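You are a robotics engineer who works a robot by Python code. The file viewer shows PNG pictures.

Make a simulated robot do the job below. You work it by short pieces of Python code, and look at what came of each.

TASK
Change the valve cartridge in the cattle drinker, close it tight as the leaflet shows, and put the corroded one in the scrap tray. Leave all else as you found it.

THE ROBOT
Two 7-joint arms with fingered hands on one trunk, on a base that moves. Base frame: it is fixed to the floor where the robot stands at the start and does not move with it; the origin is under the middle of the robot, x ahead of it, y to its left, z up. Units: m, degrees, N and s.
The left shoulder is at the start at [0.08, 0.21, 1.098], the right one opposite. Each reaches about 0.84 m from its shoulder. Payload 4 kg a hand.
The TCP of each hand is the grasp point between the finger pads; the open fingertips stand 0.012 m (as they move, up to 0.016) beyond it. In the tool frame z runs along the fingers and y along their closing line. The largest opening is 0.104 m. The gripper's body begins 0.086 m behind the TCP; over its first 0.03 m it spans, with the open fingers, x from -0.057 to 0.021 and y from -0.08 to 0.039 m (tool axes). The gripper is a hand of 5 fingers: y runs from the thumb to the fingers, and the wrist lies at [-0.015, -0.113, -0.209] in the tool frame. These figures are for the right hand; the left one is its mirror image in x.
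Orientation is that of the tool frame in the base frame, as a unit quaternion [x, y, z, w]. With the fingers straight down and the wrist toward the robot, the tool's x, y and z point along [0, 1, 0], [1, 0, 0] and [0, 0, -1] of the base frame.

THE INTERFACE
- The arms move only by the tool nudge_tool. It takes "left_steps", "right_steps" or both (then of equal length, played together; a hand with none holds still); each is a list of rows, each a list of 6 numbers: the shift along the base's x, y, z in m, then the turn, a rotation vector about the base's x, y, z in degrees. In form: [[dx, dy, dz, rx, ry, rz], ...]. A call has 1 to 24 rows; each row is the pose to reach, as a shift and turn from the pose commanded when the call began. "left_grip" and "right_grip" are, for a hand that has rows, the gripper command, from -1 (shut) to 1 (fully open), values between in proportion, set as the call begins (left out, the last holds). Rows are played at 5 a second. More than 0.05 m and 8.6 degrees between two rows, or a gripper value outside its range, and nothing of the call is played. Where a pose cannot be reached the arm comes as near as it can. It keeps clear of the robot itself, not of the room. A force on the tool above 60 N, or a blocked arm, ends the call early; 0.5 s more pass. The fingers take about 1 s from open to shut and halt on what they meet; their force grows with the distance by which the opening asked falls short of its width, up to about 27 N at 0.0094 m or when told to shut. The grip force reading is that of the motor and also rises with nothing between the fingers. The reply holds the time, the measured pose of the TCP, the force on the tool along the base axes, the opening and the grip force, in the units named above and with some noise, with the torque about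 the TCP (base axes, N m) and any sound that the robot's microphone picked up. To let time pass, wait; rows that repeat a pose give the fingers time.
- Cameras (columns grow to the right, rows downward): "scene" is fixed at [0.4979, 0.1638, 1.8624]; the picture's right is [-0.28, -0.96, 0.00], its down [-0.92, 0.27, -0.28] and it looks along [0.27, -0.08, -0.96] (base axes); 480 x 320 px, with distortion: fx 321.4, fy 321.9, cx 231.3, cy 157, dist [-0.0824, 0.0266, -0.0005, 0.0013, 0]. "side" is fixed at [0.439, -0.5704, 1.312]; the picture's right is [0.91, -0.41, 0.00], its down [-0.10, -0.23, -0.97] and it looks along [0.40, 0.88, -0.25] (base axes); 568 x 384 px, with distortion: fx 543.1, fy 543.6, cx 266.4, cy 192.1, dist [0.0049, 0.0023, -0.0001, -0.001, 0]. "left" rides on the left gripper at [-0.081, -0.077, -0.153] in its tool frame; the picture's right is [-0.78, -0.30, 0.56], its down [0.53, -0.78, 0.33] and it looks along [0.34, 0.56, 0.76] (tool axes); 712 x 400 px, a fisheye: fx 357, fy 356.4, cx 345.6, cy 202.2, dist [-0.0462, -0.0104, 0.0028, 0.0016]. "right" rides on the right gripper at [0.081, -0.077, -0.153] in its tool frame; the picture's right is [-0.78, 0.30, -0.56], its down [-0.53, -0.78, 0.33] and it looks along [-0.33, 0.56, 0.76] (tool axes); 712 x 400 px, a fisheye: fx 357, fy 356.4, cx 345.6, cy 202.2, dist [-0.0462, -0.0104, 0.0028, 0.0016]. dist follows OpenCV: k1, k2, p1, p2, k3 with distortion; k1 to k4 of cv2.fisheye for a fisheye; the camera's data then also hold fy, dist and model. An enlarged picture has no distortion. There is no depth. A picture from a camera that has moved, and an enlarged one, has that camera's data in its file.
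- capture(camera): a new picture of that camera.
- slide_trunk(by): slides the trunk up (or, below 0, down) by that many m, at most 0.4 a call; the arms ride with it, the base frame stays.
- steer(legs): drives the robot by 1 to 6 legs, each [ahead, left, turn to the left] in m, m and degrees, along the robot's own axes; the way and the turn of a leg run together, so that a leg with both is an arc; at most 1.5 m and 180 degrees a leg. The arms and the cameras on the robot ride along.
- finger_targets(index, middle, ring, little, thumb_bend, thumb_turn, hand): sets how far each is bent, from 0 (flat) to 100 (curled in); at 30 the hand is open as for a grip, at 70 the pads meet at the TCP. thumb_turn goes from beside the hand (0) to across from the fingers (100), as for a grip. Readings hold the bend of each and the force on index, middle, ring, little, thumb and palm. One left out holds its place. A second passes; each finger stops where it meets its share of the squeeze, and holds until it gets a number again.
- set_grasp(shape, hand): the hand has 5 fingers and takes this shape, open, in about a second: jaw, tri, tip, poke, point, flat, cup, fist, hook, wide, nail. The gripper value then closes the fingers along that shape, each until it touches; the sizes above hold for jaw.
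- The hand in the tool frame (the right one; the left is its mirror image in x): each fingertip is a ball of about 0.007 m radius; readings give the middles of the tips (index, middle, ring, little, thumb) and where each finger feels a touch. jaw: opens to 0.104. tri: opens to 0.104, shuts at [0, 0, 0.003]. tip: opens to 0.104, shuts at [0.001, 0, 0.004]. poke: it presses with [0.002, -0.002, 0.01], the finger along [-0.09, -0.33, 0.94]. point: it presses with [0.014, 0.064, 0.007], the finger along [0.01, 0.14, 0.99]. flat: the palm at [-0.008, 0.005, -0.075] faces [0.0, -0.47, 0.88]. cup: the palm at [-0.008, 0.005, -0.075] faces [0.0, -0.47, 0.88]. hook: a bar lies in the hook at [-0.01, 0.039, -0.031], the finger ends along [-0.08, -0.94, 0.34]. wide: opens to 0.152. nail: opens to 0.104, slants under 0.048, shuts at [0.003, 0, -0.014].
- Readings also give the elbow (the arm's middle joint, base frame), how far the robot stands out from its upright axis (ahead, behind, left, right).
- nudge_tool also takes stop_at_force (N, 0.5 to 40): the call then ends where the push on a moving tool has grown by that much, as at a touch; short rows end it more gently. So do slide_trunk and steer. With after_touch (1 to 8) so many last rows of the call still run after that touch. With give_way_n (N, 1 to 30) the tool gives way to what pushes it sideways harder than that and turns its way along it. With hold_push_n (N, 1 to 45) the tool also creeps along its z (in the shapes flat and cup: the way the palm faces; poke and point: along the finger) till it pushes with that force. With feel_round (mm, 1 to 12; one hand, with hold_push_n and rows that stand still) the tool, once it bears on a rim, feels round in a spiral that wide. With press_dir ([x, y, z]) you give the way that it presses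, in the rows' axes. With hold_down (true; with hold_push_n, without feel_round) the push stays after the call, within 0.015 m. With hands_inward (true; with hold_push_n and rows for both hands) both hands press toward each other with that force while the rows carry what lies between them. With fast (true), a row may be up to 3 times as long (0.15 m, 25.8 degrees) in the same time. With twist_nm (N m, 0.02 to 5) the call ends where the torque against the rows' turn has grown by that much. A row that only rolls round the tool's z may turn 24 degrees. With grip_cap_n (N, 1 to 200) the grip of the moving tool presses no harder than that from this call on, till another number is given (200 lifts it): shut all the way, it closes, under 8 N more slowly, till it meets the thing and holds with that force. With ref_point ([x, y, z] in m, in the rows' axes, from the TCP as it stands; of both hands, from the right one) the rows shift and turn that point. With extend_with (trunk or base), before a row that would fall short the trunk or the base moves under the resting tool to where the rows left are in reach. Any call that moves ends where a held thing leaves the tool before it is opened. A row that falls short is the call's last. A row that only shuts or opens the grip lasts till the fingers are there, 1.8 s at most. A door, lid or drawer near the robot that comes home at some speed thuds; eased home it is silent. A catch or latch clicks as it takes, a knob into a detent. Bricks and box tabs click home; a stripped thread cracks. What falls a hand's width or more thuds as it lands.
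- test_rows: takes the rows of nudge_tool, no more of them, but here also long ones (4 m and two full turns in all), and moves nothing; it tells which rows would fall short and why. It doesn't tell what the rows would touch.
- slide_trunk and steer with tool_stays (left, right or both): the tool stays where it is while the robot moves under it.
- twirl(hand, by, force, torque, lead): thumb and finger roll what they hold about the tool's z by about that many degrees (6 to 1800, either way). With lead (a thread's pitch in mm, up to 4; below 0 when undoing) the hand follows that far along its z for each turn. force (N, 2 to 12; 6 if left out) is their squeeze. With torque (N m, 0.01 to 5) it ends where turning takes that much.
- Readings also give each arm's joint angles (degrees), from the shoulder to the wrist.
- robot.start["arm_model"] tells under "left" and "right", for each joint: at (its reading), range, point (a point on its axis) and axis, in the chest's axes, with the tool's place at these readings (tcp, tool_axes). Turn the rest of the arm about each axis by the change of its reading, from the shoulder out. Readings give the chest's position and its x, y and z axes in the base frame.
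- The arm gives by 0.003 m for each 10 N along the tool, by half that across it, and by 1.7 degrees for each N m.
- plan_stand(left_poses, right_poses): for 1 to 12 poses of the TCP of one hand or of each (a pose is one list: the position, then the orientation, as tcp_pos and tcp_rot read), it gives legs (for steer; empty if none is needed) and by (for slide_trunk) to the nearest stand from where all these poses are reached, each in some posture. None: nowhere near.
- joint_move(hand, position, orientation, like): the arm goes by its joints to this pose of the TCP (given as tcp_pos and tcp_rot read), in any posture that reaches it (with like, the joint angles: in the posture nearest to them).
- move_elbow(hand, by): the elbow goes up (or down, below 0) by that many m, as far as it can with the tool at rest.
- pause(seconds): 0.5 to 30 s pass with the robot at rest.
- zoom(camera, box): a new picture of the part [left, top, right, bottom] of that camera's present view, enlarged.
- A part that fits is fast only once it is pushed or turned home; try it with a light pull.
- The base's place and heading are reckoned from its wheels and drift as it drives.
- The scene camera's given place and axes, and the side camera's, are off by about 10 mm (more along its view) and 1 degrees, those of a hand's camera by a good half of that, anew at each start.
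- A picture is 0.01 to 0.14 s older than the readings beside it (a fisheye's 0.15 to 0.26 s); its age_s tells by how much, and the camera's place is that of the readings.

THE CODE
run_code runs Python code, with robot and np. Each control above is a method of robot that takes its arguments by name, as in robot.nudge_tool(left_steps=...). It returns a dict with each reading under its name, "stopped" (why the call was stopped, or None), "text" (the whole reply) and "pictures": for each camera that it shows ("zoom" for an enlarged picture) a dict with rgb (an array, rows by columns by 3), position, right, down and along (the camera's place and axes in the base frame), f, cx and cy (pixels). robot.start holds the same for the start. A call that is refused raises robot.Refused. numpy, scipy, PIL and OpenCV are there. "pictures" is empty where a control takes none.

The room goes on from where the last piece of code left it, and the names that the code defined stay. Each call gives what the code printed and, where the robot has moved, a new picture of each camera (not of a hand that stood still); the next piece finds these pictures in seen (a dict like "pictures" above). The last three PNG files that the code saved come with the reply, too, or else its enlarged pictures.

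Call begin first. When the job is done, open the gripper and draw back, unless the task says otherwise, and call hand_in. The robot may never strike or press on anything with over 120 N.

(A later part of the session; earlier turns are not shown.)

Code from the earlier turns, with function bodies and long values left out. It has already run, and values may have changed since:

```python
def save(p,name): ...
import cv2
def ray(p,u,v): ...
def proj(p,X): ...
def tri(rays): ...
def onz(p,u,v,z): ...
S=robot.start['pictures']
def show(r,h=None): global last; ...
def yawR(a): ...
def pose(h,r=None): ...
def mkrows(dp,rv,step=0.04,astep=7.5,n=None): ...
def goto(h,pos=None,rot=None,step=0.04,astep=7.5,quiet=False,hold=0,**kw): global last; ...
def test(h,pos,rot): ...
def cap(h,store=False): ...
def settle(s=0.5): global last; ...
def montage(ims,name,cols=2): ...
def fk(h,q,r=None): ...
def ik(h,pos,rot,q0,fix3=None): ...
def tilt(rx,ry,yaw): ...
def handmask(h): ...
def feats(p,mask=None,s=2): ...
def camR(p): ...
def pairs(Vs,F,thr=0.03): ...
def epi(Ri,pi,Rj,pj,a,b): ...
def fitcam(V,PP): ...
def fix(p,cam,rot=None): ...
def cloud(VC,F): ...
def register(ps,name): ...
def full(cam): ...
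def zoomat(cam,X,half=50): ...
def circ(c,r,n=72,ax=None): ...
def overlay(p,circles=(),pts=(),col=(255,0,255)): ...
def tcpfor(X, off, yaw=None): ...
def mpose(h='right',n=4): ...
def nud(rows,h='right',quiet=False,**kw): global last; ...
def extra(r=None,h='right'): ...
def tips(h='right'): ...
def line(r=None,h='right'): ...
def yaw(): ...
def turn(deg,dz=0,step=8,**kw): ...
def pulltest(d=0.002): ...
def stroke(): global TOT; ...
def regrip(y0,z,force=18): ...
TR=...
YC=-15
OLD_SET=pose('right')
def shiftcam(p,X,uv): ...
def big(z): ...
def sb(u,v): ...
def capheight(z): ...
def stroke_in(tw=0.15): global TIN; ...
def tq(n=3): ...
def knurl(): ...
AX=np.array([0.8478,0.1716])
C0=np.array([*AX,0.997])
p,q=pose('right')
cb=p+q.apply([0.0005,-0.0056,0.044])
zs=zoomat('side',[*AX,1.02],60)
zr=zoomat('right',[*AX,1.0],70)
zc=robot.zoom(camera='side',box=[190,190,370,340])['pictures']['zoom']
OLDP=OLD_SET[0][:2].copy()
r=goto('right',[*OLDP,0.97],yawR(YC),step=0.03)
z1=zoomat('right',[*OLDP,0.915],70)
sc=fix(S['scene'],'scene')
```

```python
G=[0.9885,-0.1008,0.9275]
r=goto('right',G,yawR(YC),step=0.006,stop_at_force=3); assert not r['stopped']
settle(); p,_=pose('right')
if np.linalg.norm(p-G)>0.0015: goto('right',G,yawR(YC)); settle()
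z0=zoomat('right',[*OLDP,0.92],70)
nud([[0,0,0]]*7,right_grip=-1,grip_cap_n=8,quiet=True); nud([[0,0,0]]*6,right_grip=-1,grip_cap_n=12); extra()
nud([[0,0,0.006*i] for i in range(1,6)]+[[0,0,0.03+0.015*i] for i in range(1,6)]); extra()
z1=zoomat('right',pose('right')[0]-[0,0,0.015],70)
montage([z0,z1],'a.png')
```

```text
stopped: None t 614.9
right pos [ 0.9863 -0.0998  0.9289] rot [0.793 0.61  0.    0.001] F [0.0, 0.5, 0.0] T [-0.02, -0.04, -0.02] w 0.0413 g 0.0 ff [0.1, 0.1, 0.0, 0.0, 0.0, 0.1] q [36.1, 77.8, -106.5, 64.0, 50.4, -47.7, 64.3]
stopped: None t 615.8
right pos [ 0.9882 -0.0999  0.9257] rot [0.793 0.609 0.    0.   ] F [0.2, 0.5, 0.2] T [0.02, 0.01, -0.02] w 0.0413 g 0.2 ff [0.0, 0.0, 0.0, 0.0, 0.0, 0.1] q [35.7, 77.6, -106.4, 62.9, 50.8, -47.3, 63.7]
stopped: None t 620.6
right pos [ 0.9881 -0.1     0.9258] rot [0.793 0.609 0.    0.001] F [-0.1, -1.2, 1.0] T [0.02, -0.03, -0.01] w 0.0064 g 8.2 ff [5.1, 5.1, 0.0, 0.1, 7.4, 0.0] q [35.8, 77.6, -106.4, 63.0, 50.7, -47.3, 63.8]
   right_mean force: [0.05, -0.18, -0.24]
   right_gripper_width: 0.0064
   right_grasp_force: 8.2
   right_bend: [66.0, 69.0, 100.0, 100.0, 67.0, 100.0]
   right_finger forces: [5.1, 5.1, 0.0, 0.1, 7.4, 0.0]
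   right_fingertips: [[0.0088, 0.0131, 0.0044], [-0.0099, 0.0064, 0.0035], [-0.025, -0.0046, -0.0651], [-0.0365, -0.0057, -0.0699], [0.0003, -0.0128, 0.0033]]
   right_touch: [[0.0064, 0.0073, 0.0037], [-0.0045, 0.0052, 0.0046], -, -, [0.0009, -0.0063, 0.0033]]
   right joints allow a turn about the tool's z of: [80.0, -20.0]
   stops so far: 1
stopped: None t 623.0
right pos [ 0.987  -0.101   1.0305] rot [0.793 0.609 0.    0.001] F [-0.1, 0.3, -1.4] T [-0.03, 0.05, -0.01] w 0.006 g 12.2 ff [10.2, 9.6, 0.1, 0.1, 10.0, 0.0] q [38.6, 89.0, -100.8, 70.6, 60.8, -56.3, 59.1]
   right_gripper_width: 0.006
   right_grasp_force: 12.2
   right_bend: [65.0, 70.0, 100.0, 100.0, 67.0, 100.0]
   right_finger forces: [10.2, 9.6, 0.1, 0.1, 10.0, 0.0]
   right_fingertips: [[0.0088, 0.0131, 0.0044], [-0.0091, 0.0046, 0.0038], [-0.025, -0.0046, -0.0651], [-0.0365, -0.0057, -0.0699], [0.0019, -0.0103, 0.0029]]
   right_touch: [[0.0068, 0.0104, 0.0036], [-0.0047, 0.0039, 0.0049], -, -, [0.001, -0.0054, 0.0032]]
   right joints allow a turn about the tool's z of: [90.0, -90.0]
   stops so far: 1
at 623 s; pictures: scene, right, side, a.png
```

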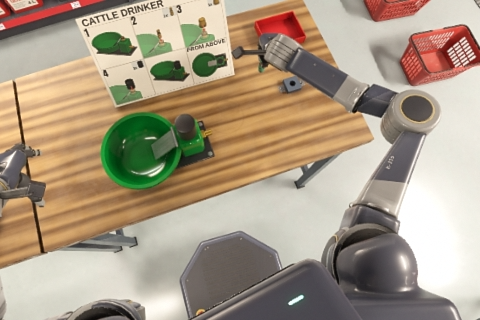

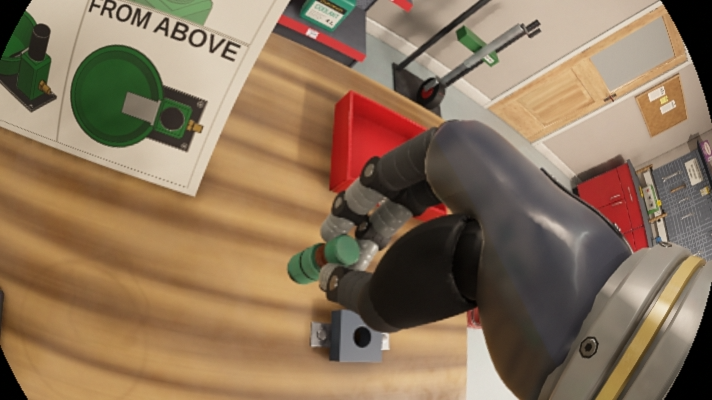

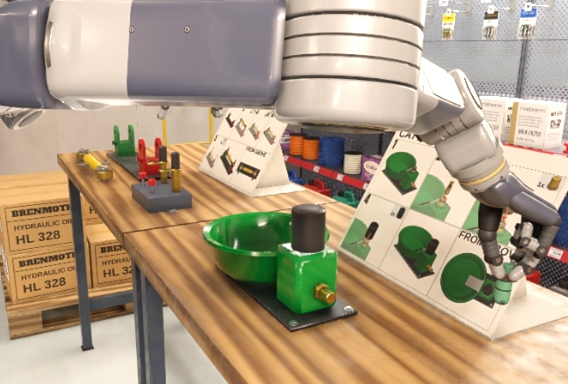

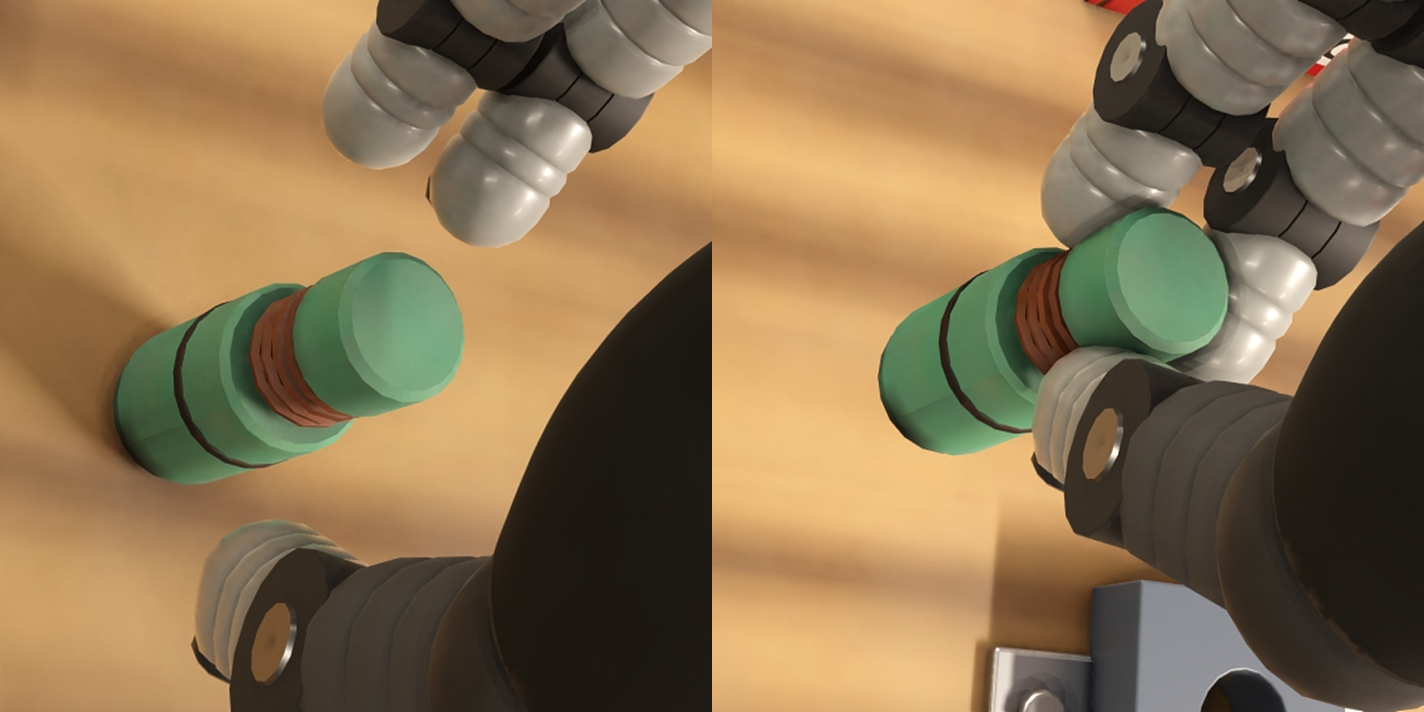

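```python
r=goto('right',[0.985,-0.19,1.02],yawR(YC),step=0.02); assert not r['stopped']
r=robot.steer(legs=[[0.14,-0.05,0]]); show(r); extra(); print(r['robot x, y, heading'])
settle(); f=full('right')
pts=[t[0] for t in TR]
save({'rgb':overlay(f,pts=pts)},'a.png')
test('right',[1.168,-0.237,0.93],yawR(YC))
```

```text
stopped: None t 624.7
right pos [ 0.987  -0.1899  1.0202] rot [ 0.795  0.607  0.    -0.001] F [1.0, 0.2, 0.0] T [0.0, -0.01, -0.01] w 0.0061 g 11.7 ff [10.0, 9.3, 0.1, 0.0, 9.6, 0.0] q [47.1, 85.8, -99.6, 65.5, 64.3, -50.5, 45.6]
stopped: None t 626.7
right pos [ 1.1247 -0.2396  1.0189] rot [ 0.794  0.608 -0.001 -0.002] F [0.4, 0.1, -0.5] T [0.02, -0.01, 0.02] w 0.0057 g 12.5 ff [10.1, 8.6, 0.0, 0.0, 9.5, 0.0] q [47.1, 85.8, -99.6, 65.5, 64.4, -50.4, 45.4]
left pos [0.8975 0.4668 1.1732] rot [ 0.706  0.708 -0.001 -0.002] F [-1.1, 0.1, 0.8] T [0.0, 0.0, 0.01] w 0.1034 g 0.1 ff [0.1, 0.1, 0.0, 0.1, 0.0, 0.1] q [81.7, 71.6, -56.1, 113.1, 70.0, -92.9, 18.5]
   right_gripper_width: 0.0057
   right_grasp_force: 12.5
   right_bend: [65.0, 70.0, 100.0, 100.0, 67.0, 100.0]
   right_finger forces: [10.1, 8.6, 0.0, 0.0, 9.5, 0.0]
   right_fingertips: [[0.0088, 0.0131, 0.0044], [-0.0084, 0.0052, 0.0039], [-0.025, -0.0046, -0.0651], [-0.0365, -0.0057, -0.0699], [0.0006, -0.011, 0.0021]]
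   right_touch: [[0.0071, 0.0092, 0.0042], [-0.0047, 0.0042, 0.0043], -, -, [0.0019, -0.0047, 0.0034]]
   stops so far: 1
[0.4664, 0.1053, 0.3]
every row is in reach
right fingertips at the last pose, as now bent (base frame): [[1.183, -0.232, 0.927], [1.171, -0.246, 0.927], [1.158, -0.26, 0.996], [1.153, -0.271, 1.001], [1.158, -0.234, 0.929]]
at 627 s; pictures: scene, right, left, side, a.png
```

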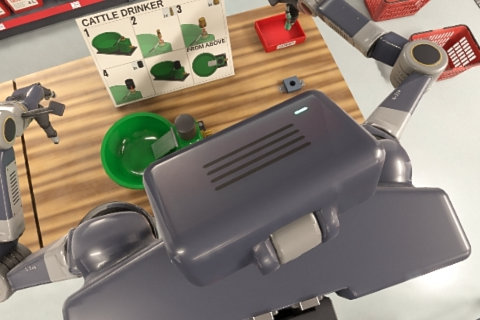

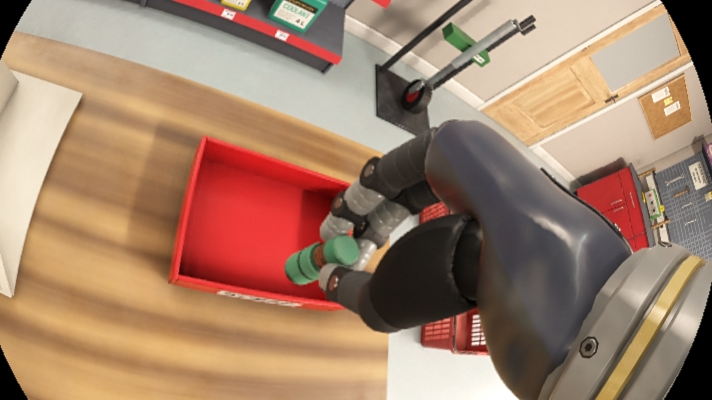

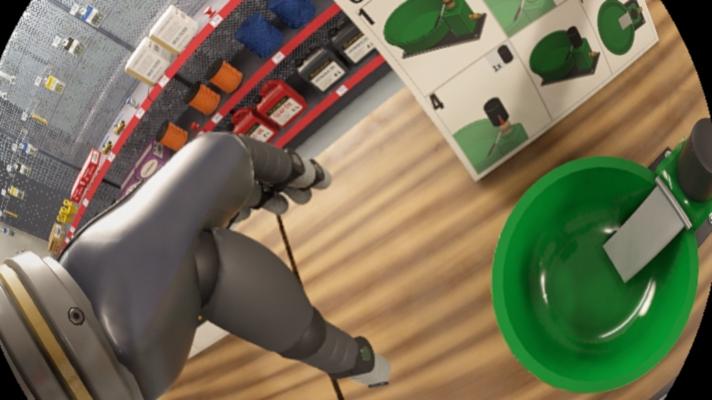

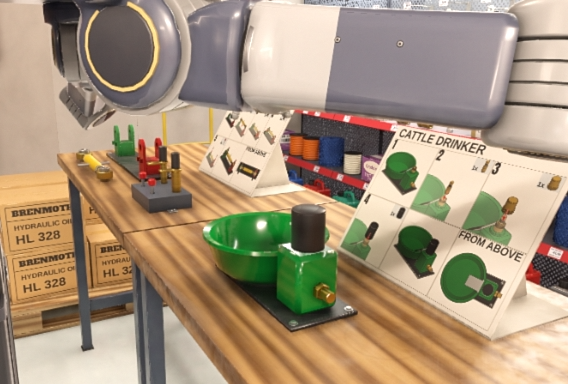

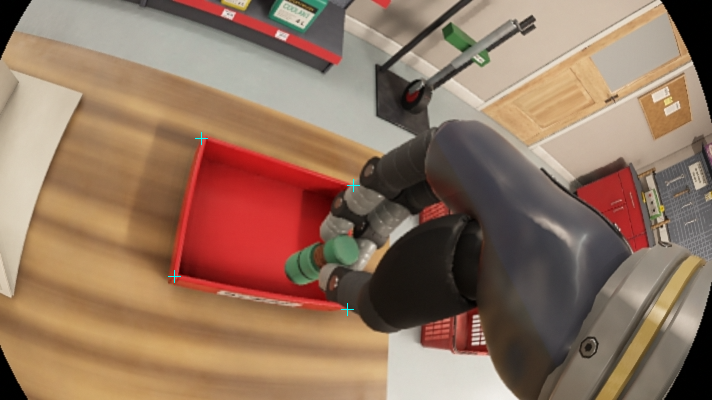

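```python
r=goto('right',[1.168,-0.238,1.01],yawR(YC),step=0.015); assert not r['stopped']
r=goto('right',[1.168,-0.238,0.948],yawR(YC),step=0.008,stop_at_force=3); assert not r['stopped']
r=nud([[0,0,-0.0012*i] for i in range(1,22)],stop_at_force=2.0); extra(); mpose(n=2)
z1=zoomat('right',pose('right')[0]-[0,0,0.02],120); save(z1,'a.png')
```

```text
stopped: None t 628.3
right pos [ 1.1702 -0.2382  1.0111] rot [0.793 0.609 0.    0.   ] F [-0.3, 0.6, -1.0] T [-0.02, -0.01, -0.01] w 0.0057 g 11.6 ff [10.1, 8.5, 0.0, 0.0, 9.5, 0.1] q [38.5, 83.3, -96.9, 50.4, 67.4, -48.6, 37.4]
stopped: None t 631.2
right pos [ 1.166  -0.2385  0.9471] rot [0.793 0.609 0.001 0.001] F [-0.8, 0.3, -0.5] T [0.01, 0.01, -0.03] w 0.0059 g 11.7 ff [9.9, 7.0, 0.0, 0.0, 8.8, 0.1] q [37.0, 76.7, -99.3, 46.4, 63.3, -42.2, 38.9]
stopped: stopped in row 16 (right hand): the force on the tool changed by as much as was asked; the commanded pose now lies on the row's line, as far along as the tool got t 635.0
right pos [ 1.1663 -0.2382  0.9303] rot [0.794 0.608 0.001 0.001] F [0.1, 0.6, -0.3] T [0.01, -0.02, -0.01] w 0.006 g 11.7 ff [10.1, 7.0, 0.0, 0.0, 9.1, 0.0] q [35.9, 75.6, -100.9, 44.2, 63.9, -40.1, 39.0]
   right_gripper_width: 0.006
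   right_grasp_force: 11.7
   right_bend: [66.0, 70.0, 100.0, 100.0, 67.0, 100.0]
   right_finger forces: [10.1, 7.0, 0.0, 0.0, 9.1, 0.0]
   right_fingertips: [[0.0083, 0.0119, 0.0046], [-0.0092, 0.0052, 0.0043], [-0.025, -0.0046, -0.0651], [-0.0365, -0.0057, -0.0699], [0.0002, -0.0112, 0.003]]
   right_touch: [[0.0071, 0.0088, 0.0038], [-0.0038, 0.0036, 0.0041], -, -, [0.003, -0.0067, 0.0024]]
   right joints allow a turn about the tool's z of: [60.0, -50.0]
   stops so far: 1
   stopped in row 16 (right hand): the force on the tool changed by as much as was asked; the commanded pose now lies on the row's line, as far along as the tool got
mean [ 1.1664 -0.2383  0.9303] sd [0.     0.0001 0.    ] rot err [  0.    -0.16 -15.11] F [-0.25 -0.06 -0.31] T [-0.015 -0.005  0.035]
at 636 s; pictures: scene, right, side, a.png
```

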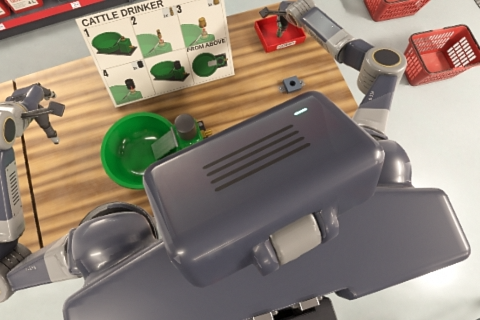

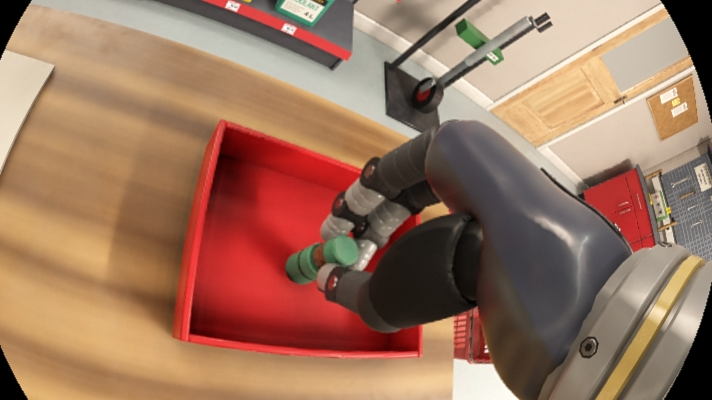

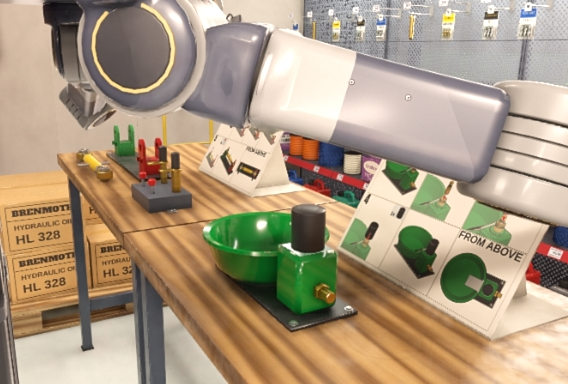

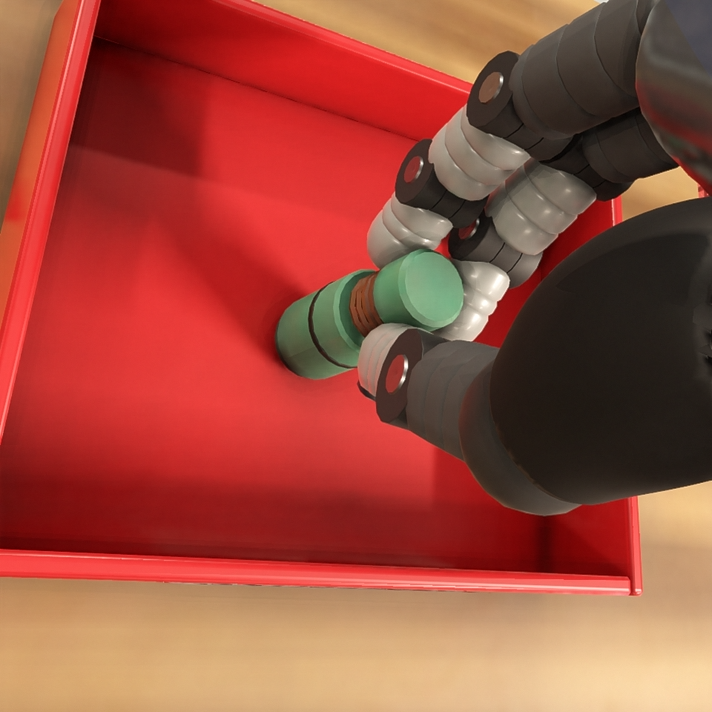

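```python
nud([[0,0,0]]*3,right_grip=-1,grip_cap_n=3,quiet=True)
nud([[0,0,0]]*3,right_grip=-0.65,quiet=True)
nud([[0,0,0]]*3,right_grip=-0.2,quiet=True); extra()
r=nud([[0,0,0.008*i] for i in range(1,7)]); assert not r['stopped']
r=goto('right',[1.10,-0.24,1.10],yawR(YC),right_grip=1,grip_cap_n=200); assert not r['stopped']; settle()
z1=zoomat('right',[1.168,-0.238,0.9],80)
r=goto('right',[1.02,-0.2,1.19],yawR(0)); assert not r['stopped']
r=robot.steer(legs=[[-0.30,0,0]]); show(r)
r=robot.set_grasp(shape='jaw',hand='right'); last=r
settle(3); extra()
z2=robot.zoom(camera='scene',box=[70,0,340,200])['pictures']['zoom']
z3=robot.zoom(camera='side',box=[190,190,370,340])['pictures']['zoom']
d=cv2.addWeighted(np.asarray(robot.capture(camera='scene')['pictures']['scene']['rgb']).astype(np.uint8),0.5,np.asarray(S['scene']['rgb']).astype(np.uint8),0.5,0)
montage([z1,cv2.resize(d[:220,50:380],None,fx=2.1,fy=2.1,interpolation=cv2.INTER_CUBIC),z2,z3],'a.png')
```

```text
right_mean force: [0.03, -0.2, 0.03]
   right_gripper_width: 0.0418
   right_grasp_force: 0.1
   right_bend: [55.0, 54.0, 95.0, 96.0, 54.0, 100.0]
   right_finger forces: [0.0, 0.0, 0.0, 0.0, 0.1, 0.0]
   right_fingertips: [[0.0083, 0.027, 0.0047], [-0.0097, 0.0277, 0.0045], [-0.0251, -0.0068, -0.0557], [-0.0353, -0.0083, -0.062], [0.0005, -0.0293, 0.0035]]
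   right joints allow a turn about the tool's z of: [60.0, -50.0]
   stops so far: 1
stopped: None t 641.5
right pos [ 1.166  -0.2374  0.9796] rot [0.793 0.609 0.001 0.001] F [-0.4, 0.2, 0.4] T [-0.07, -0.01, -0.03] w 0.0418 g 0.0 ff [0.1, 0.0, 0.0, 0.1, 0.0, 0.0] q [38.1, 80.0, -98.1, 49.4, 64.8, -45.6, 38.8]
stopped: None t 642.9
right pos [ 1.1006 -0.2397  1.0979] rot [0.794 0.608 0.    0.   ] F [0.2, 1.1, -0.2] T [-0.02, -0.02, 0.03] w 0.0996 g 0.0 ff [0.0, 0.0, 0.0, 0.0, 0.0, 0.0] q [52.5, 93.9, -94.3, 74.6, 69.5, -58.3, 45.0]
stopped: None t 644.8
right pos [ 1.0204 -0.2004  1.1933] rot [0.708 0.706 0.    0.003] F [0.3, -0.3, -0.4] T [0.03, 0.03, 0.01] w 0.0996 g 0.1 ff [0.0, 0.0, 0.0, 0.1, 0.0, 0.0] q [64.3, 100.5, -79.1, 92.9, 81.5, -68.3, 32.8]
stopped: None t 647.5
right pos [ 0.7085 -0.2056  1.1938] rot [ 0.712  0.702 -0.001  0.002] F [0.6, 1.1, 0.7] T [0.0, -0.02, -0.01] w 0.0996 g 0.2 ff [0.0, 0.0, 0.0, 0.0, 0.0, 0.0] q [64.3, 100.4, -79.2, 92.8, 81.5, -68.4, 32.8]
left pos [0.5892 0.4626 1.1735] rot [ 0.709  0.705 -0.002  0.   ] F [-0.6, -0.7, -0.2] T [-0.01, -0.02, 0.01] w 0.1034 g 0.1 ff [0.0, 0.0, 0.1, 0.0, 0.1, 0.0] q [81.5, 71.6, -56.0, 112.8, 70.0, -93.0, 18.5]
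   right_mean force: [-0.09, -0.12, -0.02]
   right_gripper_width: 0.1015
   right_grasp_force: 0.0
   right_bend: [31.0, 30.0, 30.0, 30.0, 30.0, 97.0]
   right_finger forces: [0.1, 0.0, 0.0, 0.0, 0.1, 0.0]
   right_fingertips: [[0.0072, 0.0588, 0.0032], [-0.0113, 0.0593, 0.0037], [-0.0267, 0.0585, 0.0005], [-0.0431, 0.0566, -0.0192], [0.0005, -0.059, 0.0021]]
   stops so far: 1
at 651 s; pictures: scene, right, left, side, a.png
```

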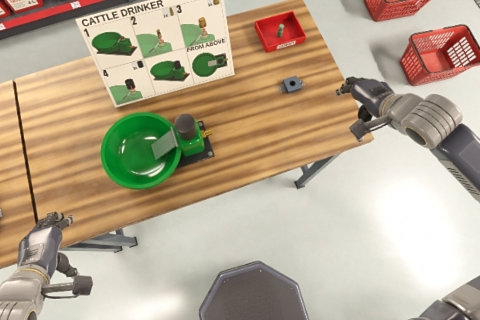

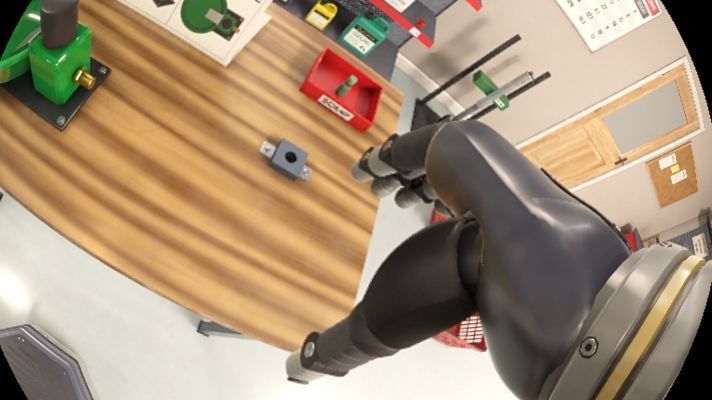

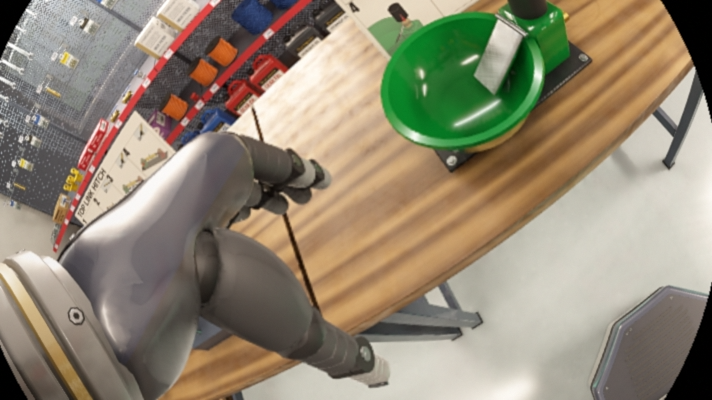

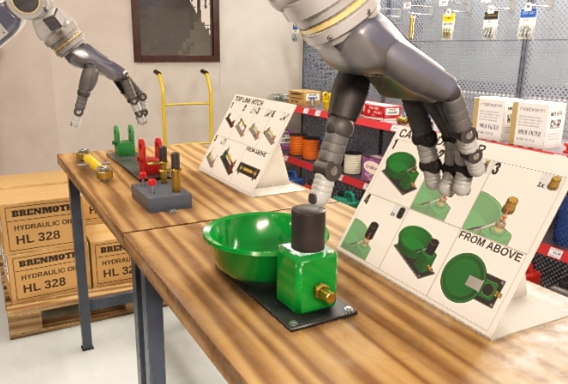

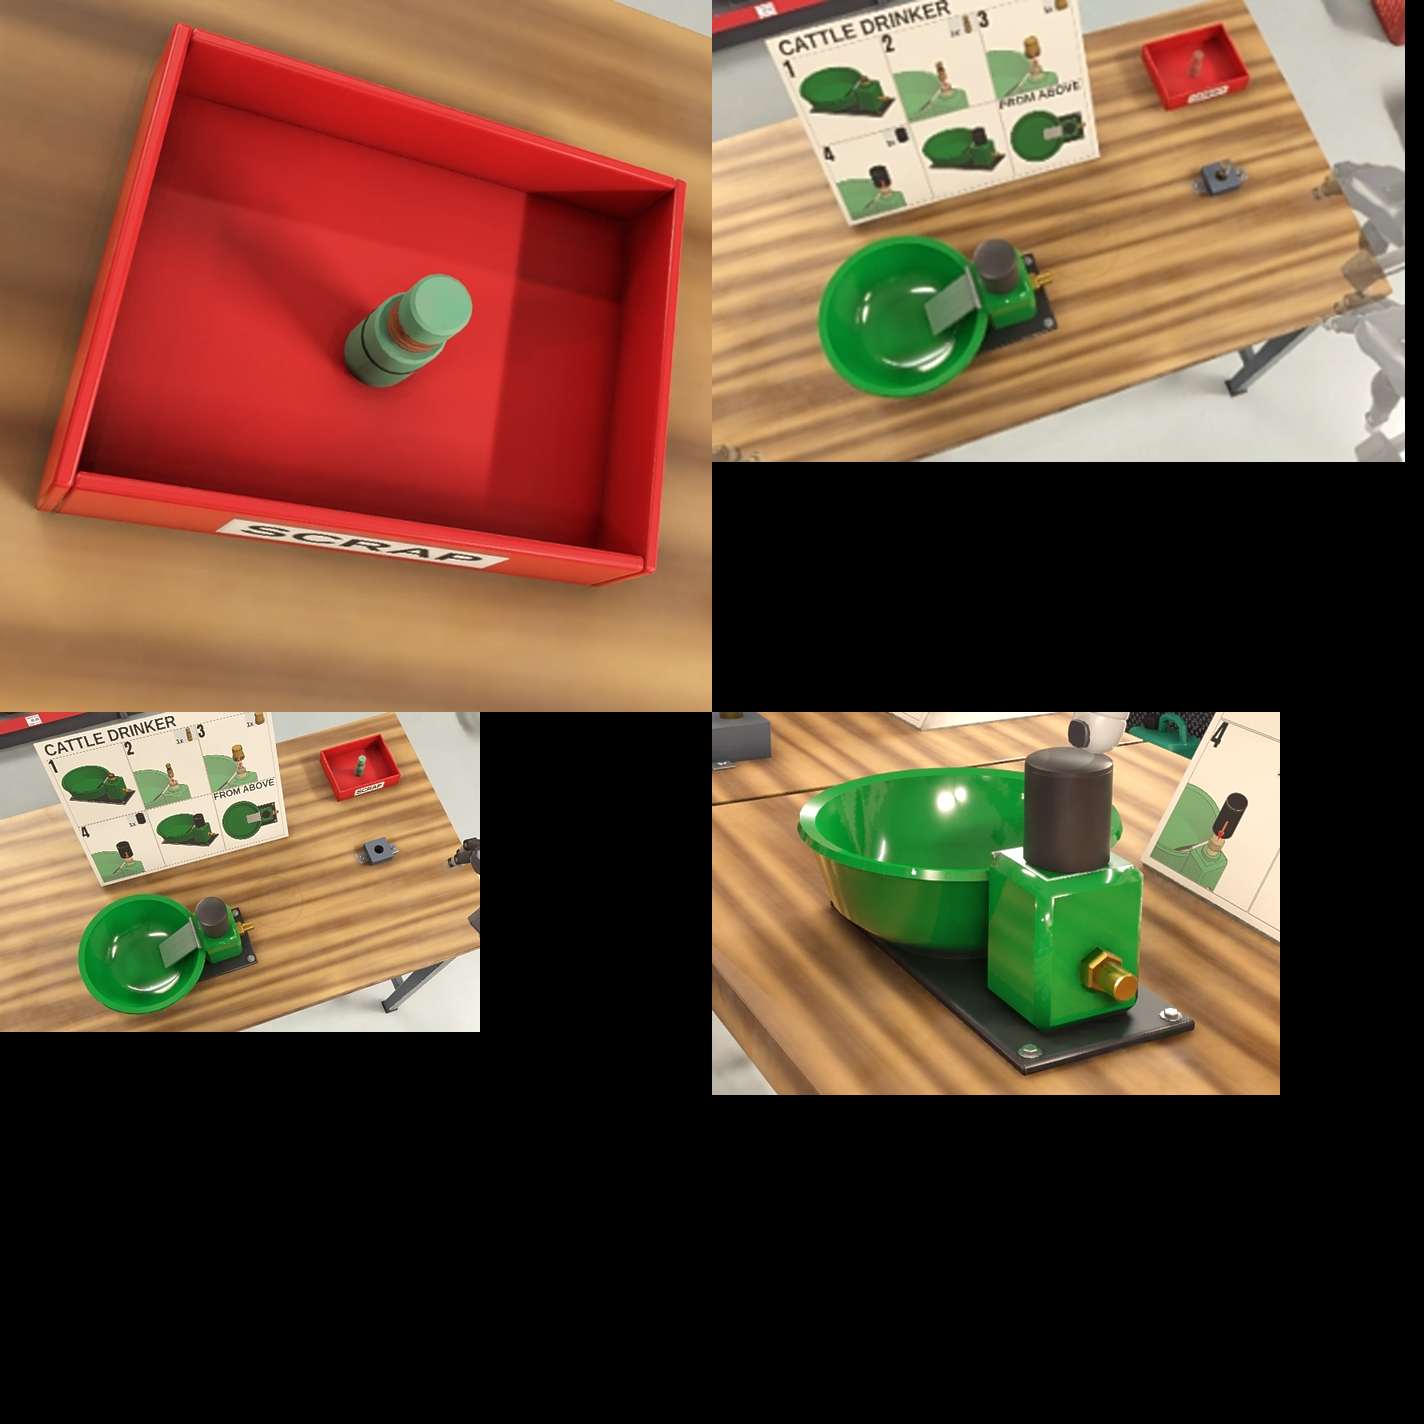

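Request:
hand_in()

```text
Handed in.
```

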